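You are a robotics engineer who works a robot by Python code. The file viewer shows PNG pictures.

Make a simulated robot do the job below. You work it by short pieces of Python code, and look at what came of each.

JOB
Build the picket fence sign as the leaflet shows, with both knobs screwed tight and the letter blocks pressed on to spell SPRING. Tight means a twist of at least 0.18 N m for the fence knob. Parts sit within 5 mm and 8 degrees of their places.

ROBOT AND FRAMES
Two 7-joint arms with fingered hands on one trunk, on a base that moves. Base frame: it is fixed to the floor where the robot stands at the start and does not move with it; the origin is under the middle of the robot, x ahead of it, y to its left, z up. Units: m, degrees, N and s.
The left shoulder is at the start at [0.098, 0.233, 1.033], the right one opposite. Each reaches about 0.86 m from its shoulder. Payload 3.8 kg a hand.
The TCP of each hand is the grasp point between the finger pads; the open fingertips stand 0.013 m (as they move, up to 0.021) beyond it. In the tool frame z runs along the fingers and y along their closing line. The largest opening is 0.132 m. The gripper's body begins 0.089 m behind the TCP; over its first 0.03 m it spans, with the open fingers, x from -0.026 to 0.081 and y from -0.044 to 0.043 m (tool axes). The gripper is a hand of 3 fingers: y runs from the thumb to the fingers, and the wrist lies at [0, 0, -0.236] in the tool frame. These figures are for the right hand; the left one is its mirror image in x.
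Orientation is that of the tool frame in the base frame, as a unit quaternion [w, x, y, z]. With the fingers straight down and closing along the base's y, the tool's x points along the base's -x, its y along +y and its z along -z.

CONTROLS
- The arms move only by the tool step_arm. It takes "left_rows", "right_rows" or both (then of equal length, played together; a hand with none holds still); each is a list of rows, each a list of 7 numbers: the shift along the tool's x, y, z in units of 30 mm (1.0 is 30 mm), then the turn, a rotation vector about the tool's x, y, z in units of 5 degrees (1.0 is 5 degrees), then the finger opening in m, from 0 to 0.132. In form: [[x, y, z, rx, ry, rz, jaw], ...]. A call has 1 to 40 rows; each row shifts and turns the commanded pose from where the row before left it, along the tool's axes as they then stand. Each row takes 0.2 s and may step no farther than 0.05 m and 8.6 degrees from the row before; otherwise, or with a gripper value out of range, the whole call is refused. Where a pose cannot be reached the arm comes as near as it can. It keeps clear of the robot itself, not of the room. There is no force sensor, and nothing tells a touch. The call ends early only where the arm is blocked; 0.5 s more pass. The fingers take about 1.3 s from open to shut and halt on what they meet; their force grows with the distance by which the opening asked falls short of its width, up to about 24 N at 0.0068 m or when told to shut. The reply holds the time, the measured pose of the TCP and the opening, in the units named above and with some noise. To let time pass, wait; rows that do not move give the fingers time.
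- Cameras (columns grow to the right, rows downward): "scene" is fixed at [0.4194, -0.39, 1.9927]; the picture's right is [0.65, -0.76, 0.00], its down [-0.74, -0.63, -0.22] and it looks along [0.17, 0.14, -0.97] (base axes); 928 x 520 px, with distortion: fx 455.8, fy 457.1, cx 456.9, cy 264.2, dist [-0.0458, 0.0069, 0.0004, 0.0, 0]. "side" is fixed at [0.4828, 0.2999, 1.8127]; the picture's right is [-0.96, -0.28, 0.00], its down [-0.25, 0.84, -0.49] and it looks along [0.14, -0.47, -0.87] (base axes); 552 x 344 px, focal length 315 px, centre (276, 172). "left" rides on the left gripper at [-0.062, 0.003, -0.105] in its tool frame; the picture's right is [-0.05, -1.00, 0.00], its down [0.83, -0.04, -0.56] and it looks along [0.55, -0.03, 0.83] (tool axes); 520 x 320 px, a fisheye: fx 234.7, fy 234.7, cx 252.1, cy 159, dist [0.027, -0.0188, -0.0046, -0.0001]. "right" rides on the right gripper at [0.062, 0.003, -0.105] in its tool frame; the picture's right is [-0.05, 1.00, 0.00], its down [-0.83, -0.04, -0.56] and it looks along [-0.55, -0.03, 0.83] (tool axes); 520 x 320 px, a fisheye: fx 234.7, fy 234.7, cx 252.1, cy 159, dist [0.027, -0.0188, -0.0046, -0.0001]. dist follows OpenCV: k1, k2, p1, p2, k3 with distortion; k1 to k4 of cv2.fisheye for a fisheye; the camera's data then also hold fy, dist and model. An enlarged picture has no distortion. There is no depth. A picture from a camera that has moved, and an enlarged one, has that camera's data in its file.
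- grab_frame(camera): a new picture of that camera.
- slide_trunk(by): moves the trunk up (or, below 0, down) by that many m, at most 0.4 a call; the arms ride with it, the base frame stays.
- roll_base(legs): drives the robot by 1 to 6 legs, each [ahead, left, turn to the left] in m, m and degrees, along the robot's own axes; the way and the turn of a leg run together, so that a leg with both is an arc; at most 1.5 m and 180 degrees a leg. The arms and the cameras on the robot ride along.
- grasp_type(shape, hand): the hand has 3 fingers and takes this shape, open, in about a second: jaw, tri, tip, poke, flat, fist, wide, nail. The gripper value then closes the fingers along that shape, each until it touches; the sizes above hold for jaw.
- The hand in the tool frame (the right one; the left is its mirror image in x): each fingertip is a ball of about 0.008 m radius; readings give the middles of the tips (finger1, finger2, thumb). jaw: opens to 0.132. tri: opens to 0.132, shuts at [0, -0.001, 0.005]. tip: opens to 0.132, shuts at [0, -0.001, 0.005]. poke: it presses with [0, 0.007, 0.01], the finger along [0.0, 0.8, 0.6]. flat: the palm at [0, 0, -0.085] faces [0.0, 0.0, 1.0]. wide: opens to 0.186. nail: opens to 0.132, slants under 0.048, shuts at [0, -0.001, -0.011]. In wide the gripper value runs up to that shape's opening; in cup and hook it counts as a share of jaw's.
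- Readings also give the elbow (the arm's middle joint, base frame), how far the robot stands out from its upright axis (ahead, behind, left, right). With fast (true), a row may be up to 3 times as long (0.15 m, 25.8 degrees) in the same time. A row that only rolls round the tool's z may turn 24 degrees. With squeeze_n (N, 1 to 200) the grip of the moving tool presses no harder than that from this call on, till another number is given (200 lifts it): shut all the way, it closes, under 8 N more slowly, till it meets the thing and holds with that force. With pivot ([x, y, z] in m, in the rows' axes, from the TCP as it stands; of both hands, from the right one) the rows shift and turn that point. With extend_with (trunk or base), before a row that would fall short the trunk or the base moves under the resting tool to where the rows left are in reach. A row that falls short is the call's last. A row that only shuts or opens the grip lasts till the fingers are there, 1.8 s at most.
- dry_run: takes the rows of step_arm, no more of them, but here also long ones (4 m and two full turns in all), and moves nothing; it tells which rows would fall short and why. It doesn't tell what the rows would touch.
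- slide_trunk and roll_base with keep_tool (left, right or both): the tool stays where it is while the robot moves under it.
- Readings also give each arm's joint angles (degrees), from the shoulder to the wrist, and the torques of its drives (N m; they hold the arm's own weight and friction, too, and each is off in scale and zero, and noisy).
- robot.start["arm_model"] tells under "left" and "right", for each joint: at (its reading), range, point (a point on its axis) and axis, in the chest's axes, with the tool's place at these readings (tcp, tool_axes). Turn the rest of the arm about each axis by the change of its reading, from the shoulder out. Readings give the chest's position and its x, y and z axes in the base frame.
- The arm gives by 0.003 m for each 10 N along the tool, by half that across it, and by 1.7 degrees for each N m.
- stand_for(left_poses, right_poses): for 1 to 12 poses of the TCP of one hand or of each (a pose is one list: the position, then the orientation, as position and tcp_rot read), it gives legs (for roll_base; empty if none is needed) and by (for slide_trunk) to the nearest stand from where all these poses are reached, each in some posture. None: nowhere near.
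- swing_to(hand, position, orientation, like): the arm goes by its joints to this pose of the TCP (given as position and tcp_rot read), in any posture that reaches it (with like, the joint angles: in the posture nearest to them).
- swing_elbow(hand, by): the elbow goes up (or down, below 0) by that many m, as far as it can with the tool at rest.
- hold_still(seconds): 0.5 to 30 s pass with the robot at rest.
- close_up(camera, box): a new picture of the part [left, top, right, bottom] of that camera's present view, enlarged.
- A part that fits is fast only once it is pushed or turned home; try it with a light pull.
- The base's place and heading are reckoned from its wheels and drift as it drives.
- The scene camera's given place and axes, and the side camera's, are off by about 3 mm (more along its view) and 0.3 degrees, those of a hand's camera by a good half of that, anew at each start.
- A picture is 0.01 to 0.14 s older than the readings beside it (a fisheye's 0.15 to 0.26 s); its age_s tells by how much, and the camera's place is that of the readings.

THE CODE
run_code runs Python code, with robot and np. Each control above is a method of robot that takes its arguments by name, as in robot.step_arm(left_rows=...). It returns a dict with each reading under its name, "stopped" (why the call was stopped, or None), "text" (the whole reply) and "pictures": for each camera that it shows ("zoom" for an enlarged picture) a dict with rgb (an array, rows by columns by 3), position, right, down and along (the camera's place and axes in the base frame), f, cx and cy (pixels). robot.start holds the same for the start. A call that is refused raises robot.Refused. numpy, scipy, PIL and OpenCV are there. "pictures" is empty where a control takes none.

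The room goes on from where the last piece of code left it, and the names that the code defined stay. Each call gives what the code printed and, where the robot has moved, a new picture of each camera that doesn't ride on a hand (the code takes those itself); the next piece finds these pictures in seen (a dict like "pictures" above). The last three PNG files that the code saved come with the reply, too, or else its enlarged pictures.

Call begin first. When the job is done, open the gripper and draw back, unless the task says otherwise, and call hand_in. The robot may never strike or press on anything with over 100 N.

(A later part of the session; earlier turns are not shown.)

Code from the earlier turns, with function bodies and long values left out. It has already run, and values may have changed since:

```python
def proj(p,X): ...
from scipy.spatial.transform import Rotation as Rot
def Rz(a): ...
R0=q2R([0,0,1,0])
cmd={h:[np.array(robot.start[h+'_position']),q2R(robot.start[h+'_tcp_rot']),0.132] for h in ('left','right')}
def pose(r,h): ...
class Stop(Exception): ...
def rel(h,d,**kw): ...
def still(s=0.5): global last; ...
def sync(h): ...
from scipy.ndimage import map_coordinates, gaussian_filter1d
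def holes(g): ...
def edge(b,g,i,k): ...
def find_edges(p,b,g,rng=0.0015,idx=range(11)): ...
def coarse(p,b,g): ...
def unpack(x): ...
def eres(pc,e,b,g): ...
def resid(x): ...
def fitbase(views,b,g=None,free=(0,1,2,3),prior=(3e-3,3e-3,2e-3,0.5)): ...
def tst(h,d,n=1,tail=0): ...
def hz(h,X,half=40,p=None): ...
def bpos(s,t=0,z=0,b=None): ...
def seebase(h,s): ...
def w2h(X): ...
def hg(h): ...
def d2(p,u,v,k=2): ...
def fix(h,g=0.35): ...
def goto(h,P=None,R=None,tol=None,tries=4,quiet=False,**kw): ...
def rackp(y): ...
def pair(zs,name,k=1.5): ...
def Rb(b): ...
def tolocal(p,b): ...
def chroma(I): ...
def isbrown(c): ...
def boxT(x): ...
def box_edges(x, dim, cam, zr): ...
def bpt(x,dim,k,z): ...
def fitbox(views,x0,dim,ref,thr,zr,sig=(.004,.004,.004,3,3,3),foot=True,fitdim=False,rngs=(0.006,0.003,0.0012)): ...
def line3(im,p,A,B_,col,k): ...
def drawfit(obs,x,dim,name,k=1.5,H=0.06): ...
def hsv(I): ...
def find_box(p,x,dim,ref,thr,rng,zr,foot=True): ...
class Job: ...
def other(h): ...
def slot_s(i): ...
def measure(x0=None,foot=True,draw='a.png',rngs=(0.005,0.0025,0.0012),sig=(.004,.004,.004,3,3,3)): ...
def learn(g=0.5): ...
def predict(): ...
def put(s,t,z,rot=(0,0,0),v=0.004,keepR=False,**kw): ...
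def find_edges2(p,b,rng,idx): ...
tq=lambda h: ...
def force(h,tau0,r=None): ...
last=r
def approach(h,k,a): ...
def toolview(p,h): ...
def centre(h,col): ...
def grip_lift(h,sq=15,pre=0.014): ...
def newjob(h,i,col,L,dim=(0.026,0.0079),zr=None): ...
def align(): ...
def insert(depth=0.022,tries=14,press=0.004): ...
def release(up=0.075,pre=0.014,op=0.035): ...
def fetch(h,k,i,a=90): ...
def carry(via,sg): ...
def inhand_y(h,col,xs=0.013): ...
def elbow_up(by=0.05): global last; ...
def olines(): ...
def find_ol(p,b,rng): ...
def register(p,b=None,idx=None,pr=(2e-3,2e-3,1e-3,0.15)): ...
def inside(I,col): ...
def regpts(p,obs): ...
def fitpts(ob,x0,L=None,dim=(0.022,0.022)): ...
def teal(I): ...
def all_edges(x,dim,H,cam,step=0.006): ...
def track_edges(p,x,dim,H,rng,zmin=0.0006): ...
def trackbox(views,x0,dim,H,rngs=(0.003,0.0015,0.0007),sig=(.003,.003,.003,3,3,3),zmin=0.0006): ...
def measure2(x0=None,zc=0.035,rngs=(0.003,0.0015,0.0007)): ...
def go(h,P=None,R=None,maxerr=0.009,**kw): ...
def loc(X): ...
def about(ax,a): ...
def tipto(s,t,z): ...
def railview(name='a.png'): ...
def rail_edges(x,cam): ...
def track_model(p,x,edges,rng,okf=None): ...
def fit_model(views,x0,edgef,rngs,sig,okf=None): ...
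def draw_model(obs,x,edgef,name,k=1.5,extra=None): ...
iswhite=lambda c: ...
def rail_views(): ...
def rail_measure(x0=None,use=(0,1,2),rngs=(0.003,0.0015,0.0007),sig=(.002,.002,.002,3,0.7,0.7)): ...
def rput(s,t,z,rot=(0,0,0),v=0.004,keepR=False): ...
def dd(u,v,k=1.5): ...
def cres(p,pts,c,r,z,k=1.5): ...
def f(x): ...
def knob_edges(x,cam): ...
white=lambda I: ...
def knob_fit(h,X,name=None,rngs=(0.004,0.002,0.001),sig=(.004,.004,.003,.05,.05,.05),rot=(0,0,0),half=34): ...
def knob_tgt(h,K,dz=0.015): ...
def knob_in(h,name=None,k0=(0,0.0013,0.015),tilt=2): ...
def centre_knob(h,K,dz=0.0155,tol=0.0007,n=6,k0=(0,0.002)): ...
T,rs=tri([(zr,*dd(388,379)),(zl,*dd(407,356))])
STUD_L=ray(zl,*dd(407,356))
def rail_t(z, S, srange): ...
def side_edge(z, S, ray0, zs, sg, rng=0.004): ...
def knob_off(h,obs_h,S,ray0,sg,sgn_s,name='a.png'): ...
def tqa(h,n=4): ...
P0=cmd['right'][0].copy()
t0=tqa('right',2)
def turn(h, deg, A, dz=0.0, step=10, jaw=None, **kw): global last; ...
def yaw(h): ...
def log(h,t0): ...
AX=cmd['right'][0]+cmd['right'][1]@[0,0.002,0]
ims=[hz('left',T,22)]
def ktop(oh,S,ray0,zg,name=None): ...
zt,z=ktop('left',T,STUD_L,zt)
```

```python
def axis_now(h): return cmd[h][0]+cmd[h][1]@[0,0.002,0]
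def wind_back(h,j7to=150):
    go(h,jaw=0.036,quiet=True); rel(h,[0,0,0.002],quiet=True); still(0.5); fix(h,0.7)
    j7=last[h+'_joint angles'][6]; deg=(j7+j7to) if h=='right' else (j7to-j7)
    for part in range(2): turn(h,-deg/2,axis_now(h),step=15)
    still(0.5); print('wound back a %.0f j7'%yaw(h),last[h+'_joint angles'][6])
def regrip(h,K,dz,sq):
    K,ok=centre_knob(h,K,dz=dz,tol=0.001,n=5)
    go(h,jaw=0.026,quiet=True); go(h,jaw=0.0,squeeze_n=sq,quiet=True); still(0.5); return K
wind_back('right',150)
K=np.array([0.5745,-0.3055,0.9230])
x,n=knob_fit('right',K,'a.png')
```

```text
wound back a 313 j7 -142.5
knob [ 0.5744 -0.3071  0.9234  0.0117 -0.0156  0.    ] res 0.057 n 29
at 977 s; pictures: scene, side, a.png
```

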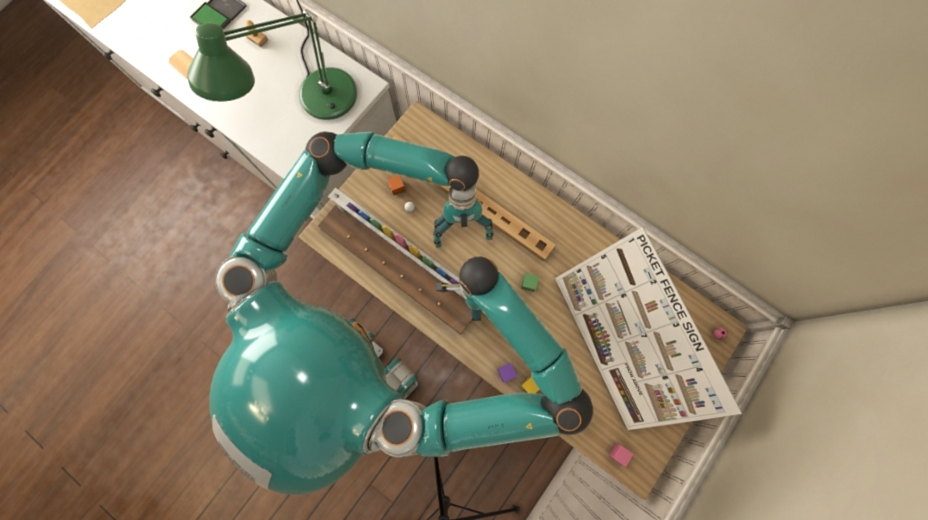

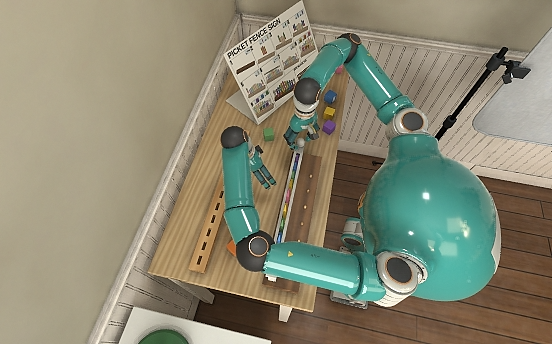

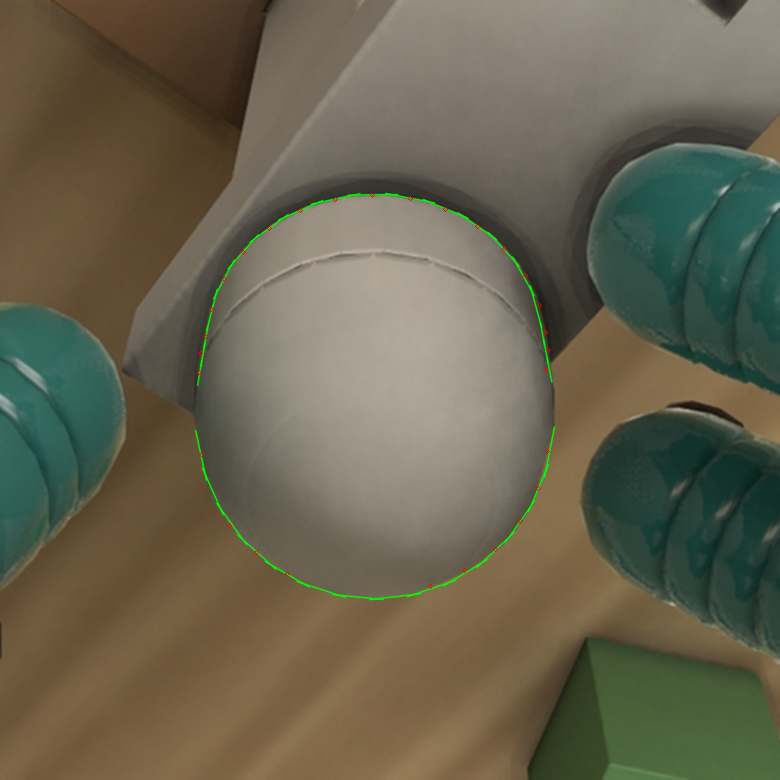

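```python
def stroke(h,t0,seg=40,lim=160,tmax=0.13,pitch=0.0015):
    sg=1 if h=='right' else -1; tot=0
    A=cmd[h][0]+cmd[h][1]@[0,np.array(last[h+'_fingertips'])[2,1]+0.0215,0]
    while True:
        room=lim-sg*last[h+'_joint angles'][6]
        if room<8: return tot,False
        d=min(seg,room); turn(h,d,A,dz=-pitch*d/360,step=8); still(0.5); tot+=d; log(h,t0)
        if abs(tq(h)[6]-t0[6])>tmax: return tot,True
        if last[h+'_gripper_width']<0.016 or np.linalg.norm(force(h,t0))>9: raise Stop('check')
K=regrip('right',x[:3],0.0155,7); t0=tqa('right',2)
print(stroke('right',t0))
zt,z=ktop('left',T,STUD_L,zt-0.001); print(zt); pair([z,hz('right',T,40)],'a.png')
```

```text
knob [ 0.5744 -0.3071  0.9235  0.0109 -0.015   0.    ] res 0.064 n 29
 in tool [-0.   2.2 14.1]
knob [ 0.5736 -0.3057  0.9236  0.0074 -0.0146  0.    ] res 0.066 n 29
 in tool [ 1.3  2.1 15.1]
knob [ 0.5734 -0.3071  0.9241  0.0059 -0.0104  0.    ] res 0.070 n 29
 in tool [ 0.8  2.6 15. ]
a 273 [ 0.5707 -0.3074  0.9394] cz 0.9393 F [ 0.3 -0.2 -0.3] t7 -0.01 j7 -102.8 w 0.0211 [[12.5, 18.8], [-12.7, 17.5], [-0.1, -19.5]]
a 233 [ 0.5729 -0.3051  0.9405] cz 0.9392 F [ 0.5 -0.4  0.1] t7 0.02 j7 -63.5 w 0.0211 [[12.5, 18.8], [-12.7, 17.5], [0.2, -18.0]]
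a 193 [ 0.5743 -0.3033  0.9389] cz 0.9390 F [ 0.5 -0.6  0. ] t7 -0.01 j7 -24.8 w 0.0217 [[12.0, 18.9], [-11.5, 17.8], [-0.7, -19.1]]
a 153 [ 0.5753 -0.3033  0.9392] cz 0.9388 F [ 0.3 -0.8  0.1] t7 0.01 j7 14.3 w 0.0217 [[12.0, 18.9], [-11.5, 17.8], [-0.7, -19.1]]
a 113 [ 0.5762 -0.3051  0.9402] cz 0.9387 F [ 0.3 -0.6 -0.2] t7 0.01 j7 53.2 w 0.0214 [[12.0, 18.9], [-11.5, 17.8], [-0.7, -19.1]]
a 73 [ 0.576  -0.3058  0.9396] cz 0.9385 F [ 0.4 -0.6  0.7] t7 0.02 j7 91.9 w 0.0213 [[12.0, 18.9], [-11.5, 17.8], [-0.7, -19.1]]
a 33 [ 0.575 -0.306  0.939] cz 0.9383 F [ 0.3 -0.5 -0.4] t7 0.00 j7 130.9 w 0.0213 [[12.0, 18.9], [-11.5, 17.8], [-0.7, -19.1]]
a 4 [ 0.5739 -0.3089  0.9403] cz 0.9382 F [ 0.4 -0.4 -0.6] t7 0.02 j7 159.3 w 0.0206 [[12.0, 18.9], [-11.8, 17.9], [-0.7, -19.1]]
(309.1, False)
0.9506000000000135
at 997 s; pictures: scene, side, a.png
```

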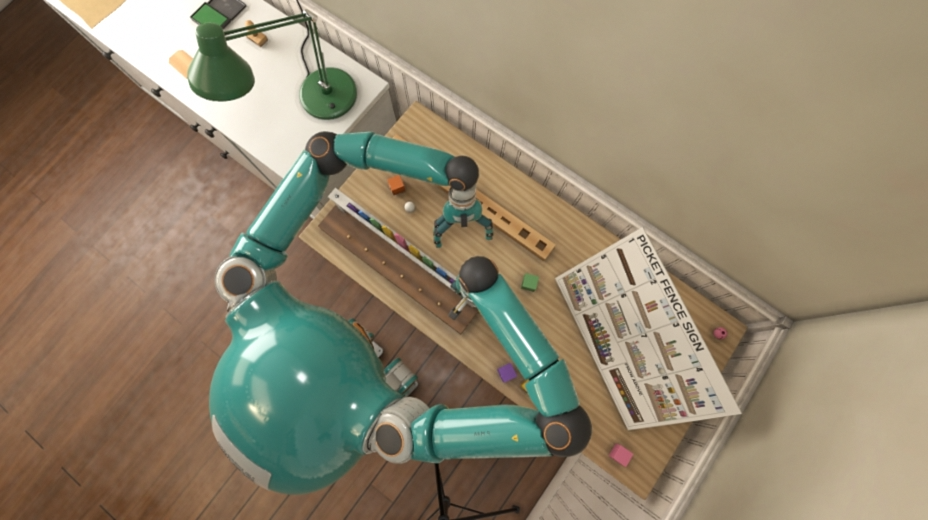

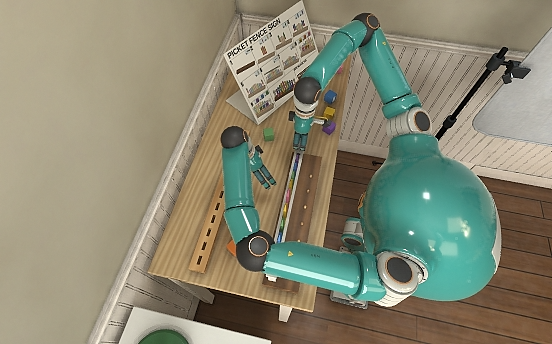

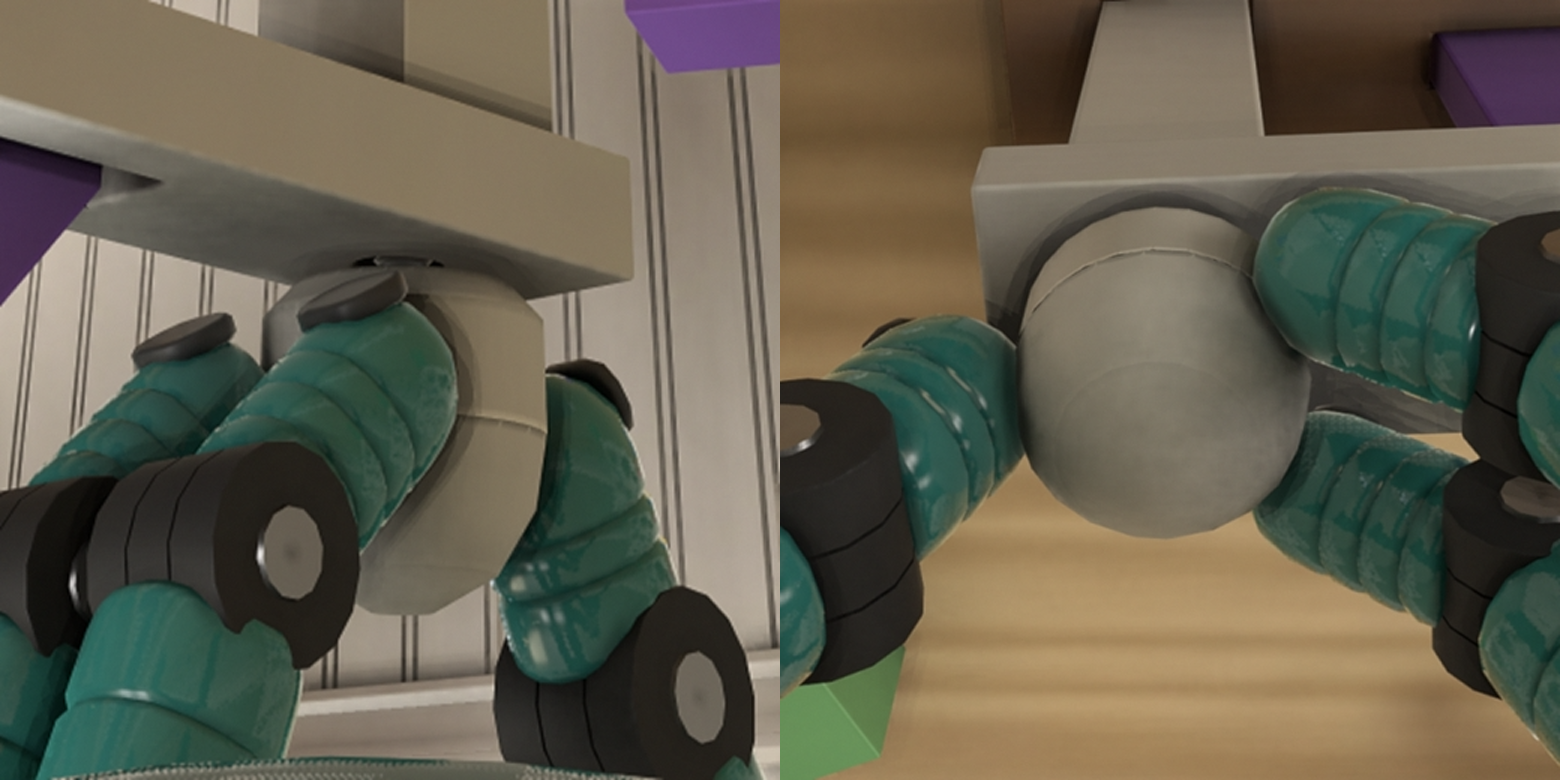

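```python
za=hz('left',bpos(0.2141,0,0.0),30); zb=hz('left',bpos(0.2141,0,0.045),45)
go('right',jaw=0.036,quiet=True); still(1.0); print(force('right',t0))
zc=hz('left',bpos(0.2141,0,0.0),30); zd=hz('left',T,22)
pair([za,zc],'a.png'); pair([z,zd],'b.png'); pair([zb],'c.png')
```

```text
[ 0.4103  0.0106 -0.8808]
at 999 s; pictures: scene, side, a.png, b.png, c.png
```

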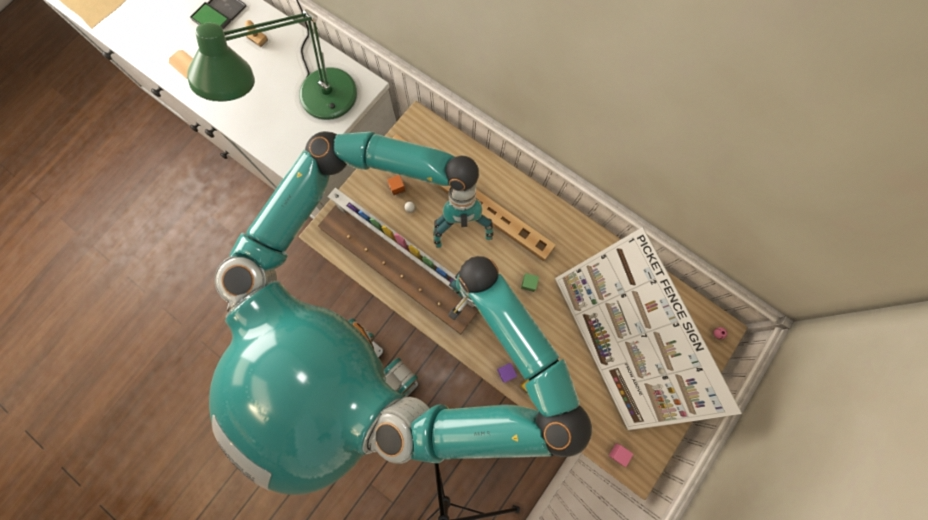

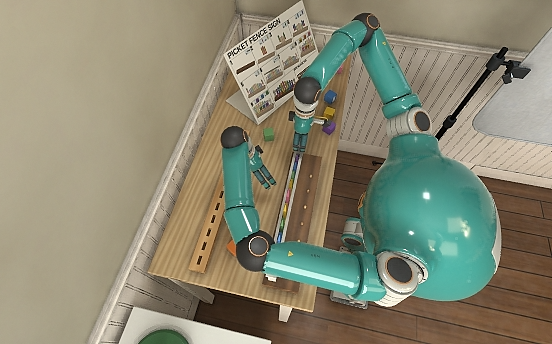

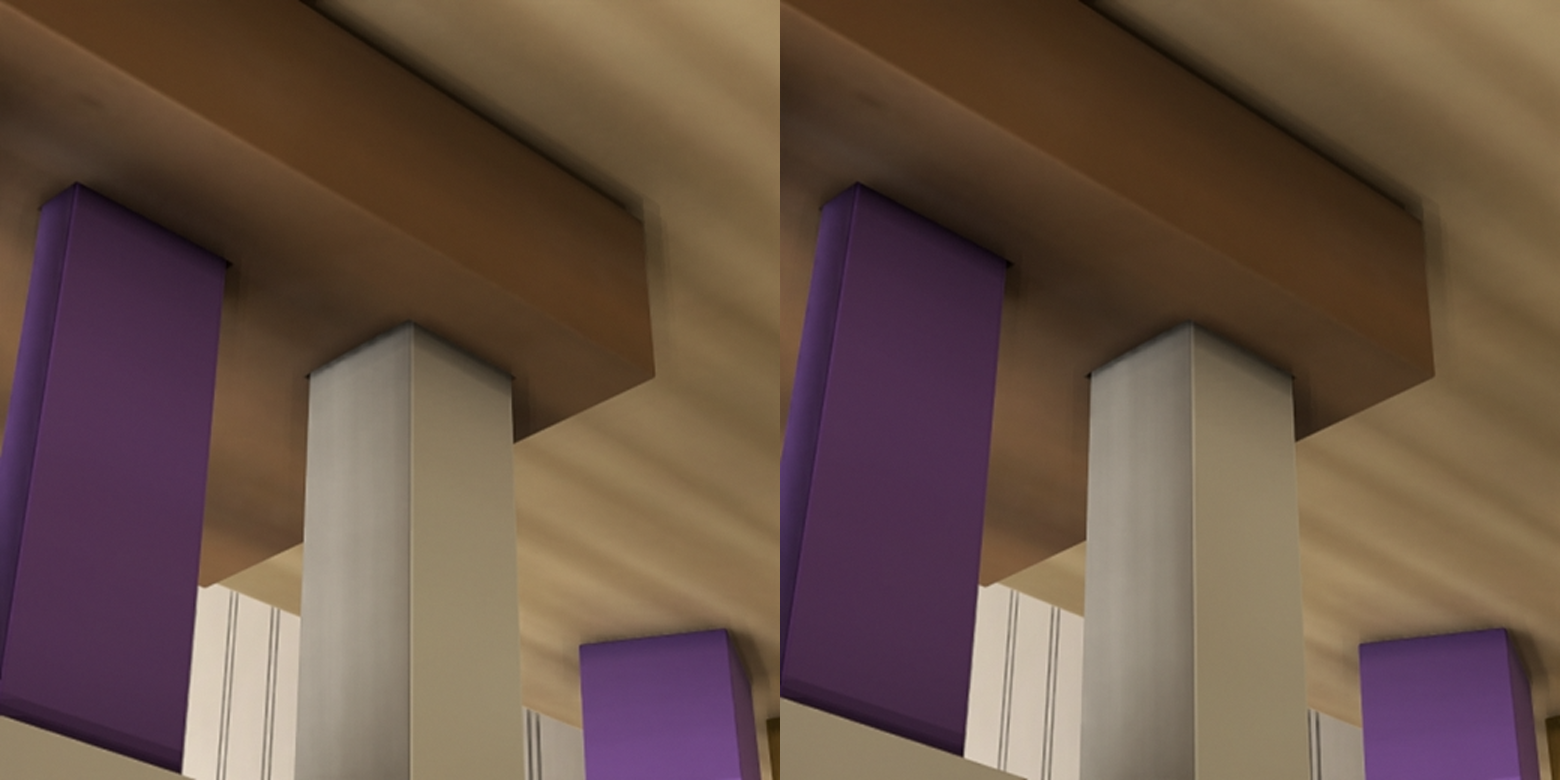

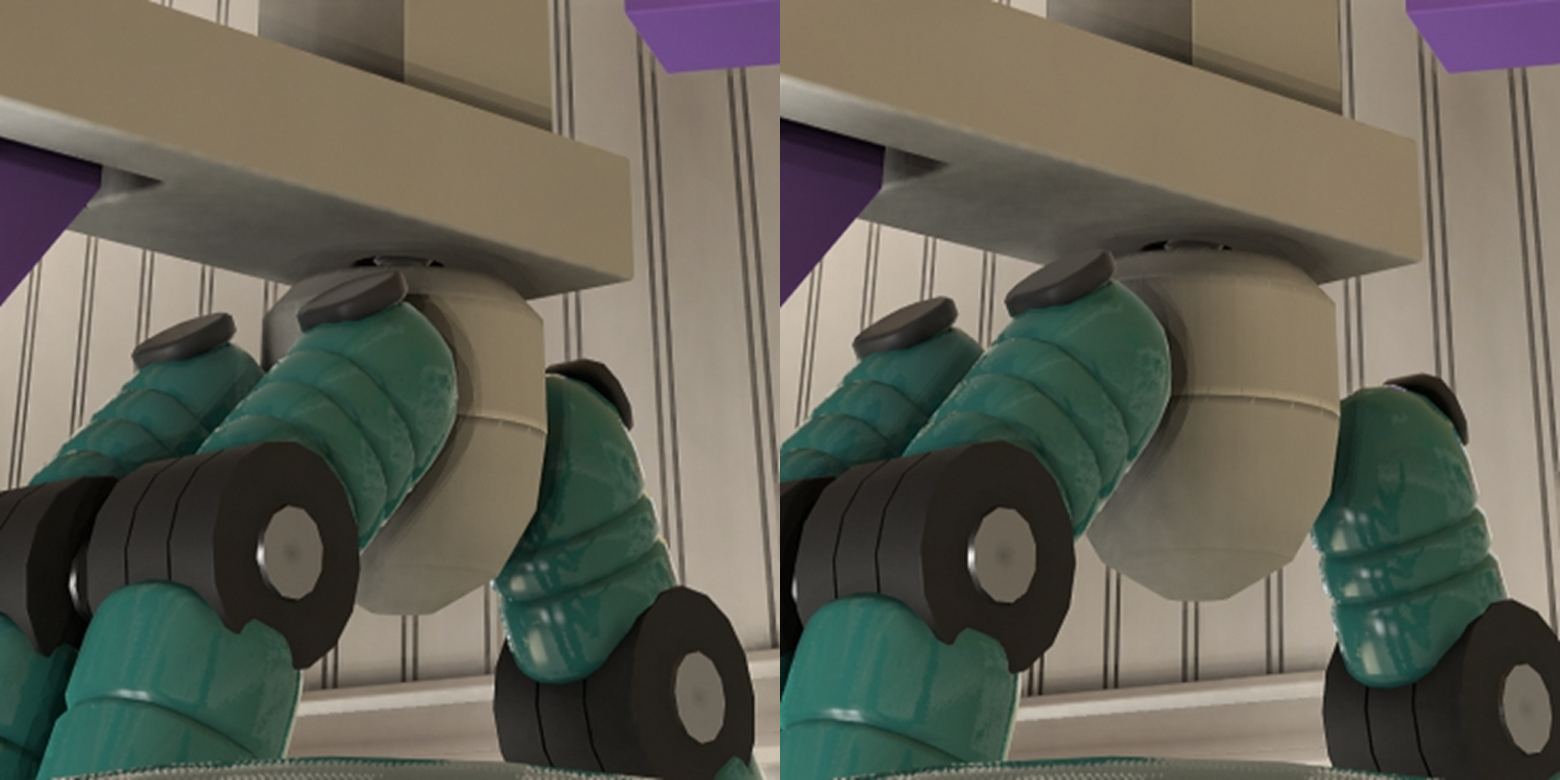

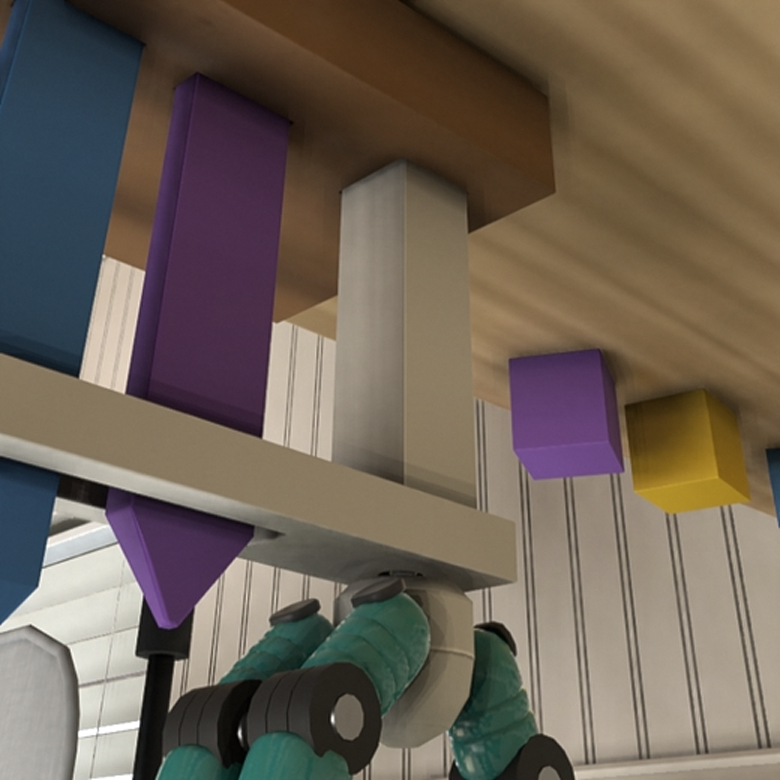

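```python
def regrip(h,K,dz,sq,press=0.0012):
    K,ok=centre_knob(h,K,dz=dz,tol=0.001,n=5); t0=tqa(h,2)
    go(h,jaw=0.026,quiet=True); go(h,jaw=0.0,squeeze_n=sq,quiet=True); still(0.5)
    rel(h,[0,0,-press],quiet=True); still(0.5); log(h,t0); return K,t0
zt,_=ktop('left',T,STUD_L,0.950); print(zt)
wind_back('right',150)
K,t0=regrip('right',K-[0,0,0.0012],0.0150,8)
print(stroke('right',t0,pitch=0.0018))
zt,z=ktop('left',T,STUD_L,zt-0.001); print(zt); pair([zd,z],'a.png')
```

```text
0.9494400000000044
wound back a 313 j7 -141.9
knob [ 0.5745 -0.3066  0.9218  0.0054 -0.0132  0.    ] res 0.076 n 29
 in tool [-0.3  3.3 18.7]
knob [ 0.575  -0.306   0.9229  0.0057 -0.0143  0.    ] res 0.086 n 28
 in tool [-0.   3.5 14.9]
a 313 [ 0.5732 -0.3068  0.938 ] cz 0.9379 F [ 0.3 -0.2 -2.9] t7 0.02 j7 -141.9 w 0.02 [[12.4, 18.4], [-12.0, 18.6], [-0.4, -18.4]]
a 273 [ 0.5729 -0.3063  0.9385] cz 0.9377 F [-0.1 -1.1 -2.5] t7 -0.01 j7 -102.5 w 0.0193 [[12.4, 18.4], [-12.0, 18.6], [-0.4, -18.4]]
a 233 [ 0.573  -0.3033  0.9371] cz 0.9375 F [ 0.3 -0.6 -0.9] t7 0.01 j7 -62.7 w 0.0186 [[12.4, 18.4], [-12.0, 18.6], [-0.4, -18.4]]
a 193 [ 0.5748 -0.3031  0.9369] cz 0.9373 F [-0.1 -0.4 -0.1] t7 0.00 j7 -24.0 w 0.0182 [[12.4, 18.4], [-12.0, 18.6], [-0.4, -18.4]]
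a 153 [ 0.576  -0.3037  0.9384] cz 0.9371 F [-0.  -0.6 -0. ] t7 0.00 j7 15.0 w 0.0186 [[12.4, 18.4], [-12.0, 18.6], [-0.4, -18.4]]
a 113 [ 0.5779 -0.3046  0.9369] cz 0.9369 F [ 0.3 -0.3 -0.3] t7 0.05 j7 53.6 w 0.0186 [[12.4, 18.4], [-12.0, 18.6], [-0.4, -18.4]]
a 73 [ 0.5781 -0.305   0.9369] cz 0.9367 F [ 0.2 -0.  -1.1] t7 0.02 j7 92.5 w 0.0189 [[12.4, 18.4], [-12.0, 18.6], [-0.4, -18.4]]
a 33 [ 0.5775 -0.3083  0.9382] cz 0.9365 F [ 0.8 -0.2  0.4] t7 0.01 j7 131.7 w 0.0197 [[12.4, 18.4], [-12.0, 18.6], [-0.4, -18.4]]
a 5 [ 0.5761 -0.3077  0.9374] cz 0.9363 F [ 0.8  0.3 -0.6] t7 0.00 j7 159.2 w 0.0197 [[12.4, 18.4], [-12.0, 18.6], [-0.4, -18.4]]
(308.3, False)
0.9484800000000094
at 1027 s; pictures: scene, side, a.png
```

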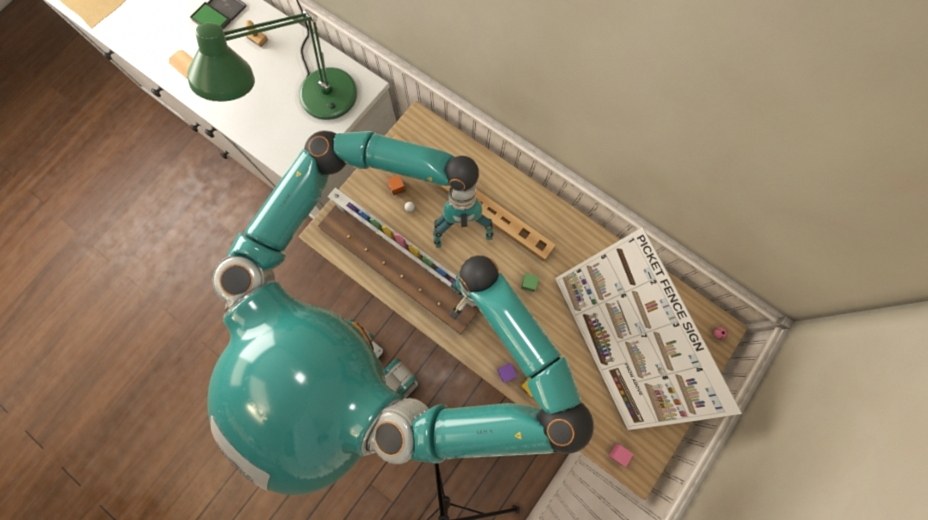

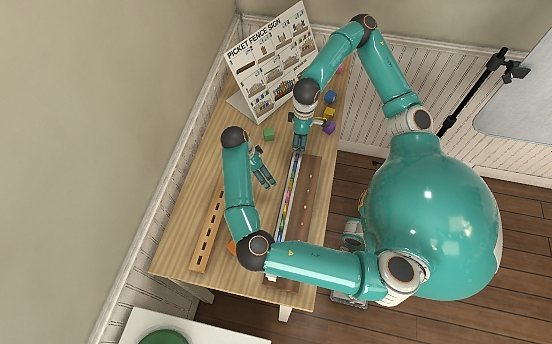

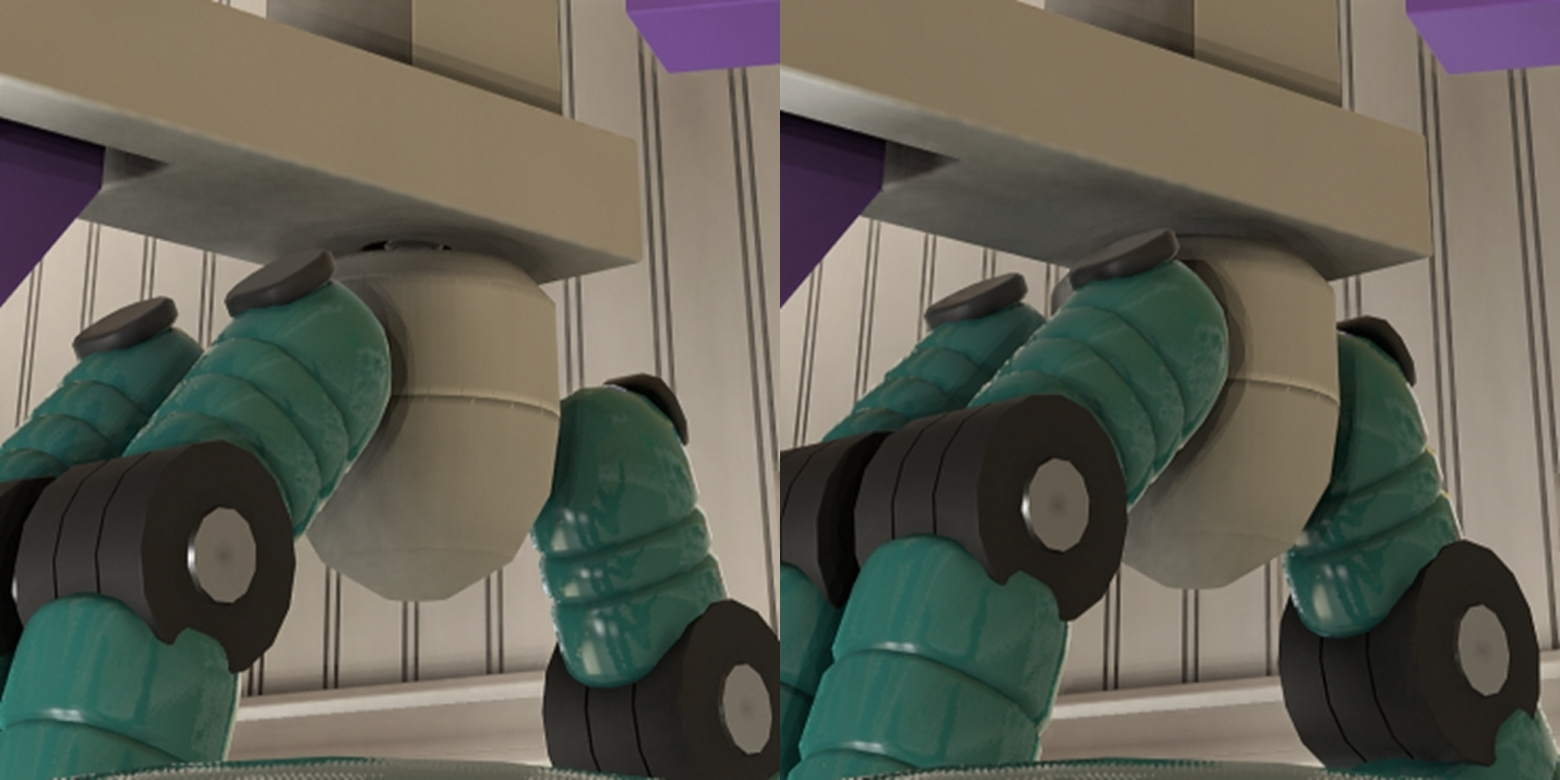

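```python
wind_back('right',150)
K,t0=regrip('right',K-[0,0,0.001],0.0152,14,press=0.0015)
print(stroke('right',t0,pitch=0.002,seg=25,tmax=0.11))
z0=z; zt,z=ktop('left',T,STUD_L,zt-0.001); print(zt); pair([z0,z],'a.png')
```

```text
wound back a 314 j7 -142.7
knob [ 0.5749 -0.3038  0.9211 -0.0028 -0.0046  0.    ] res 0.062 n 30
 in tool [ 2.6  3.3 17.6]
knob [ 0.5748 -0.3032  0.9219  0.0005 -0.0063 -0.    ] res 0.065 n 28
 in tool [-0.7  0.8 15. ]
knob [ 0.5734 -0.3038  0.9219 -0.0028 -0.0055 -0.    ] res 0.074 n 29
 in tool [-0.1  2.8 15.5]
a 314 [ 0.5736 -0.3062  0.9365] cz 0.9354 F [-0.2 -0.4 -1.7] t7 0.02 j7 -142.4 w 0.0211 [[12.4, 19.0], [-12.3, 17.8], [-0.5, -16.3]]
a 289 [ 0.5714 -0.3042  0.9372] cz 0.9353 F [-0.7  0.2 -0. ] t7 -0.01 j7 -117.5 w 0.0211 [[12.4, 19.0], [-12.3, 17.8], [-0.5, -16.3]]
a 264 [ 0.5703 -0.3021  0.9364] cz 0.9351 F [-0.3  0.9 -0.1] t7 0.01 j7 -92.6 w 0.0211 [[12.4, 19.0], [-12.3, 17.8], [-0.5, -16.3]]
a 239 [ 0.5716 -0.3     0.937 ] cz 0.9350 F [-0.5  1.3 -0.6] t7 0.00 j7 -67.8 w 0.0211 [[12.4, 19.0], [-12.3, 17.8], [-0.5, -16.3]]
a 214 [ 0.5731 -0.2994  0.9356] cz 0.9348 F [ 0.2  1.2 -0.5] t7 0.00 j7 -43.3 w 0.0211 [[12.4, 19.0], [-12.3, 17.8], [-0.5, -16.3]]
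a 189 [ 0.5758 -0.2965  0.9365] cz 0.9347 F [ 0.1  1.8 -1.1] t7 -0.01 j7 -19.2 w 0.0211 [[12.4, 19.0], [-12.3, 17.8], [-0.5, -16.3]]
a 164 [ 0.5791 -0.297   0.9365] cz 0.9346 F [0.8 1.2 0.3] t7 0.00 j7 4.6 w 0.0211 [[12.4, 19.0], [-12.3, 17.8], [-0.5, -16.3]]
a 139 [ 0.5791 -0.2979  0.9363] cz 0.9344 F [0.9 1.  0.2] t7 0.01 j7 29.3 w 0.0211 [[12.4, 19.0], [-12.3, 17.8], [-0.8, -17.8]]
a 114 [ 0.5812 -0.3005  0.9379] cz 0.9343 F [0.9 0.6 0.5] t7 0.04 j7 53.2 w 0.0211 [[12.3, 19.1], [-12.3, 17.8], [-0.8, -17.8]]
a 89 [ 0.5826 -0.3018  0.9353] cz 0.9342 F [ 1.1  0.2 -0.5] t7 0.01 j7 76.7 w 0.0209 [[12.4, 17.5], [-12.3, 17.8], [-0.8, -17.8]]
a 64 [ 0.5829 -0.3034  0.9357] cz 0.9340 F [ 0.9 -0.1 -0.3] t7 0.01 j7 100.9 w 0.0209 [[12.4, 17.5], [-12.3, 17.8], [-0.8, -17.8]]
a 39 [ 0.5807 -0.3067  0.9365] cz 0.9339 F [0.3 0.  0.6] t7 0.03 j7 125.6 w 0.0209 [[12.4, 17.5], [-12.3, 17.8], [-0.8, -17.8]]
a 14 [ 0.5796 -0.3079  0.9367] cz 0.9337 F [ 0.7 -0.1 -0.7] t7 0.01 j7 149.5 w 0.0209 [[12.4, 17.5], [-11.9, 17.3], [-0.8, -17.8]]
a 4 [ 0.5778 -0.3081  0.9363] cz 0.9337 F [ 0.6 -0.5 -0.3] t7 0.00 j7 160.4 w 0.021 [[11.8, 18.4], [-11.9, 17.0], [-0.8, -17.8]]
(310.5, False)
0.9475200000000145
at 1062 s; pictures: scene, side, a.png
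```

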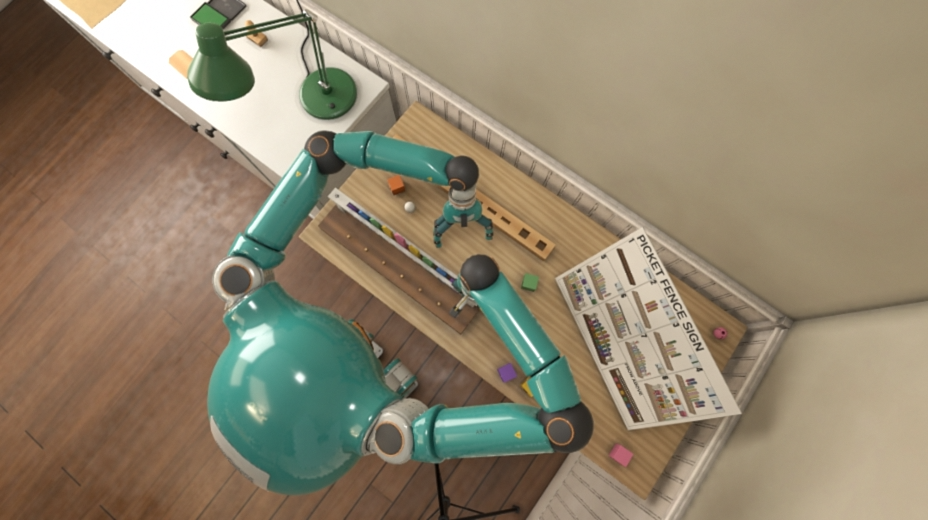

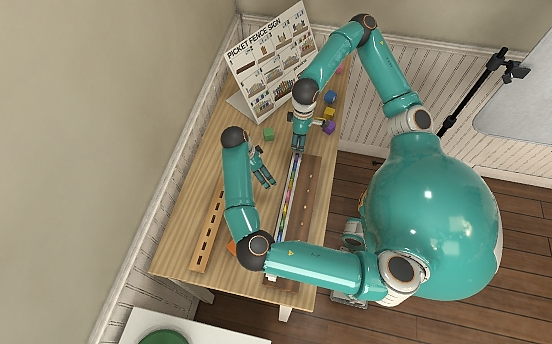

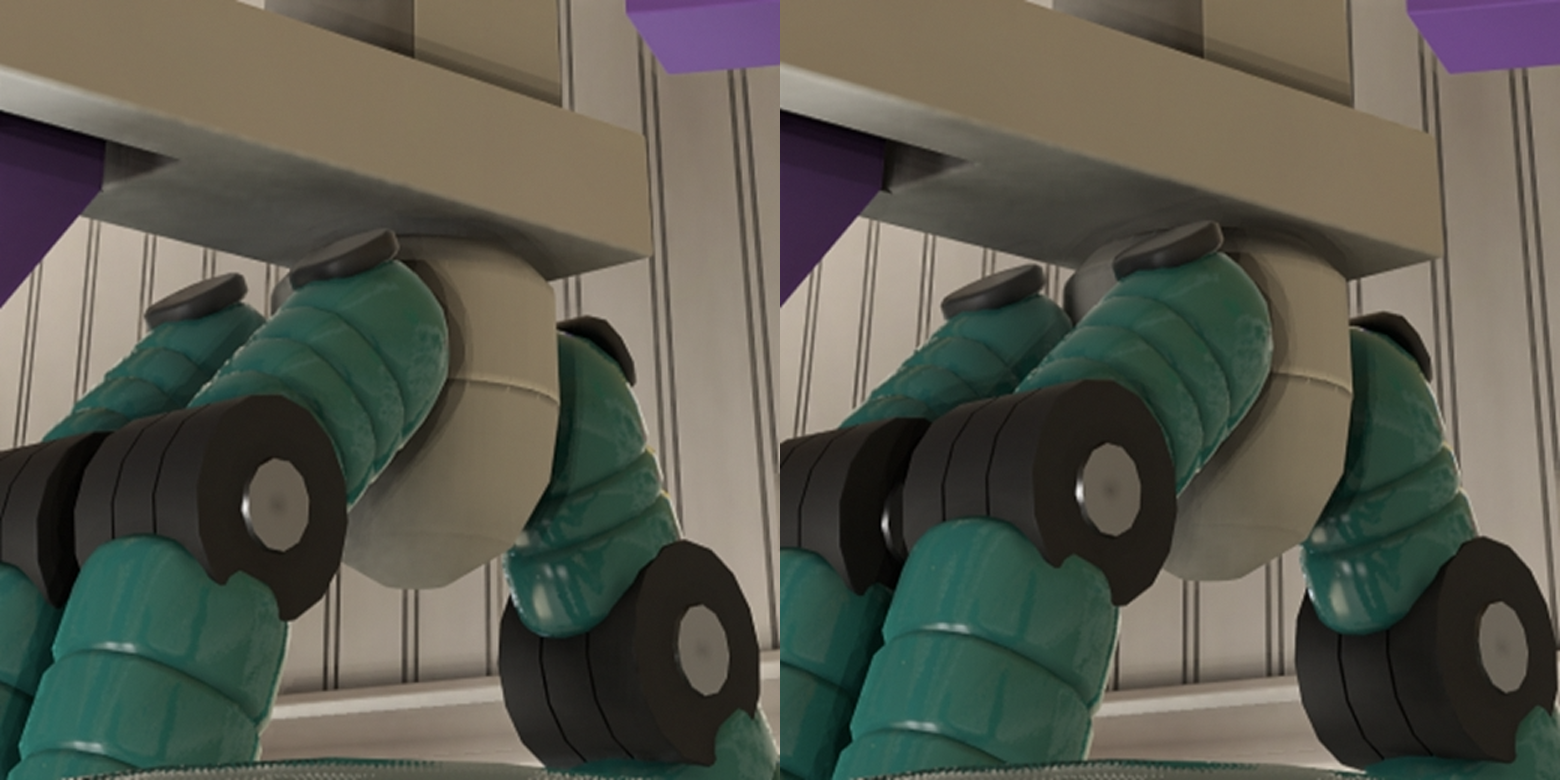

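```python
def stroke(h,t0,seg=40,lim=160,tmax=0.13,pitch=0.0015):
    sg=1 if h=='right' else -1; tot=0
    A=cmd[h][0]+cmd[h][1]@[0,0.0024,0]
    while True:
        room=lim-sg*last[h+'_joint angles'][6]
        if room<8: return tot,False
        d=min(seg,room); turn(h,d,A,dz=-pitch*d/360,step=8); still(0.5); tot+=d; log(h,t0)
        if abs(tq(h)[6]-t0[6])>tmax: return tot,True
        if last[h+'_gripper_width']<0.016 or np.linalg.norm(force(h,t0))>9: raise Stop('check')
go('right',jaw=0.036,quiet=True); still(0.5)
K,ok=centre_knob('right',K-[0,0,0.001],dz=0.016,tol=0.0012,n=3)
wind_back('right',150)
K,t0=regrip('right',K,0.0155,14,press=0.0015)
print(stroke('right',t0,pitch=0.002,seg=20,tmax=0.10))
z0=z; zt,z=ktop('left',T,STUD_L,zt-0.001); print(zt); pair([z0,z],'a.png')
```

```text
knob [ 0.5738 -0.3045  0.9207 -0.0058 -0.0067 -0.    ] res 0.071 n 32
 in tool [ 3.9  4.  15.6]
knob [ 0.5747 -0.304   0.9202 -0.0125 -0.007  -0.    ] res 0.059 n 31
 in tool [-0.3  3.1 15.6]
wound back a 315 j7 -142.8
knob [ 0.5727 -0.3037  0.9198 -0.0044 -0.0024 -0.    ] res 0.070 n 28
 in tool [ 2.7  2.3 19.6]
knob [ 0.5736 -0.3039  0.9211 -0.0036 -0.0029 -0.    ] res 0.076 n 28
 in tool [-1.5  2.2 14.9]
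knob [ 0.5738 -0.3038  0.9207 -0.0026 -0.0058 -0.    ] res 0.088 n 30
 in tool [-0.9  0.8 14.6]
knob [ 0.573  -0.3028  0.9206 -0.0047 -0.0023 -0.    ] res 0.070 n 28
 in tool [ 2.8  2.4 16.4]
knob [ 0.5731 -0.3033  0.9206 -0.002  -0.005   0.    ] res 0.081 n 29
 in tool [-2.   2.6 15. ]
a 315 [ 0.5714 -0.3044  0.9348] cz 0.9349 F [-0.5 -0.3 -1.4] t7 0.00 j7 -142.1 w 0.0198 [[11.6, 14.6], [-12.2, 19.6], [-0.4, -17.2]]
a 295 [ 0.5697 -0.3043  0.9346] cz 0.9348 F [-0.9 -0.8 -3.1] t7 0.01 j7 -122.5 w 0.0205 [[12.4, 15.5], [-12.2, 19.6], [0.4, -17.4]]
a 275 [ 0.5694 -0.3013  0.935 ] cz 0.9347 F [-1.  -0.1 -3. ] t7 0.04 j7 -102.7 w 0.0208 [[12.4, 15.5], [-12.2, 19.6], [-0.7, -16.2]]
a 255 [ 0.5696 -0.3014  0.9352] cz 0.9346 F [-0.8 -0.8 -3.3] t7 0.05 j7 -83.2 w 0.0203 [[11.7, 14.9], [-12.2, 19.6], [-0.7, -16.2]]
a 235 [ 0.5687 -0.2998  0.9349] cz 0.9345 F [-1.   0.2 -1.2] t7 0.04 j7 -63.1 w 0.0201 [[12.5, 15.1], [-12.3, 20.6], [-0.7, -16.2]]
a 215 [ 0.5705 -0.3007  0.9343] cz 0.9344 F [-1.4  0.4 -0.1] t7 0.03 j7 -44.0 w 0.02 [[12.5, 15.1], [-12.3, 20.6], [-0.7, -16.2]]
a 195 [ 0.5705 -0.3     0.9341] cz 0.9342 F [-1.4  0.  -1.4] t7 0.05 j7 -24.2 w 0.0205 [[12.0, 14.6], [-12.3, 21.6], [-0.7, -16.2]]
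a 175 [ 0.5738 -0.3     0.9349] cz 0.9341 F [-2.1  2.9 -1.3] t7 0.09 j7 -5.0 w 0.0199 [[11.4, 14.9], [-12.3, 20.6], [-0.7, -16.2]]
a 155 [ 0.5741 -0.3011  0.9345] cz 0.9340 F [-3.5  5.1 -1.3] t7 0.12 j7 14.7 w 0.02 [[11.4, 14.9], [-12.3, 20.6], [-0.7, -16.2]]
(160, True)
0.9459600000000189
at 1092 s; pictures: scene, side, a.png
```

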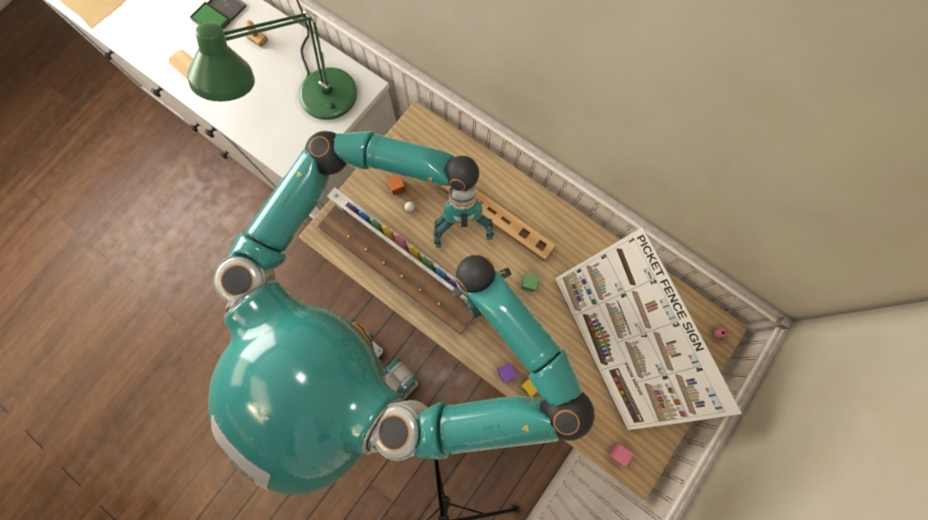

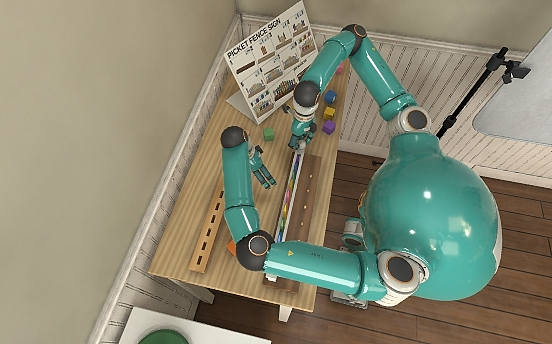

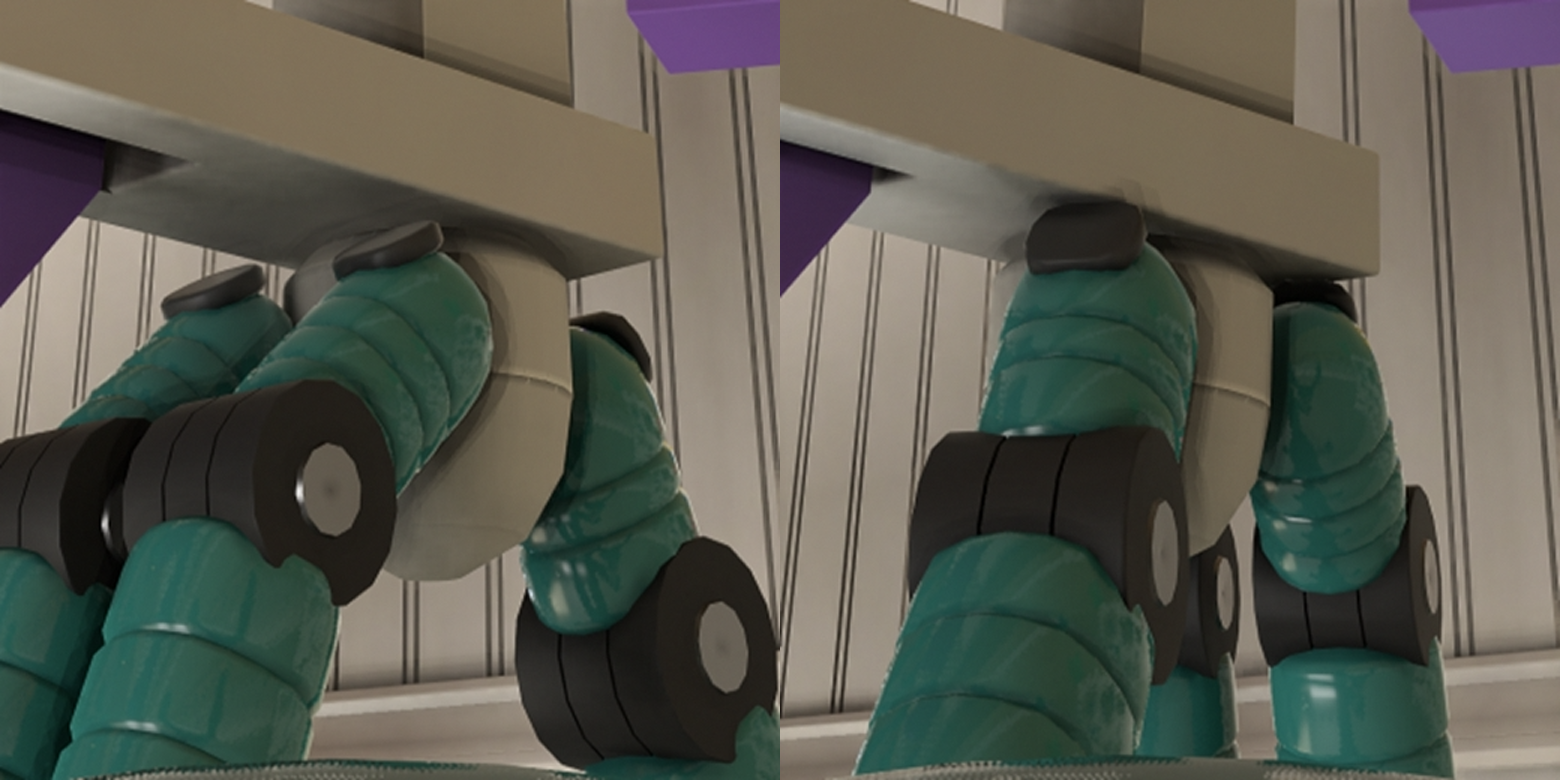

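```python
go('right',jaw=0.038,quiet=True); still(0.5); rel('right',[0,0,0.003],quiet=True); still(0.7); log('right',t0)
zd2=hz('left',T,22); zc2=hz('left',bpos(0.2141,0,0.0),30)
pair([zd,zd2],'a.png'); pair([zc,zc2],'b.png'); x,n=knob_fit('right',K,'c.png')
```

```text
a 155 [ 0.5716 -0.3017  0.9376] cz 0.9370 F [ 0.1  0.1 -0.3] t7 0.03 j7 14.6 w 0.0385 [[12.4, 28.9], [-12.2, 27.1], [-0.5, -28.9]]
knob [ 0.5733 -0.303   0.919   0.0122  0.004  -0.    ] res 0.076 n 31
at 1095 s; pictures: scene, side, a.png, b.png, c.png
```

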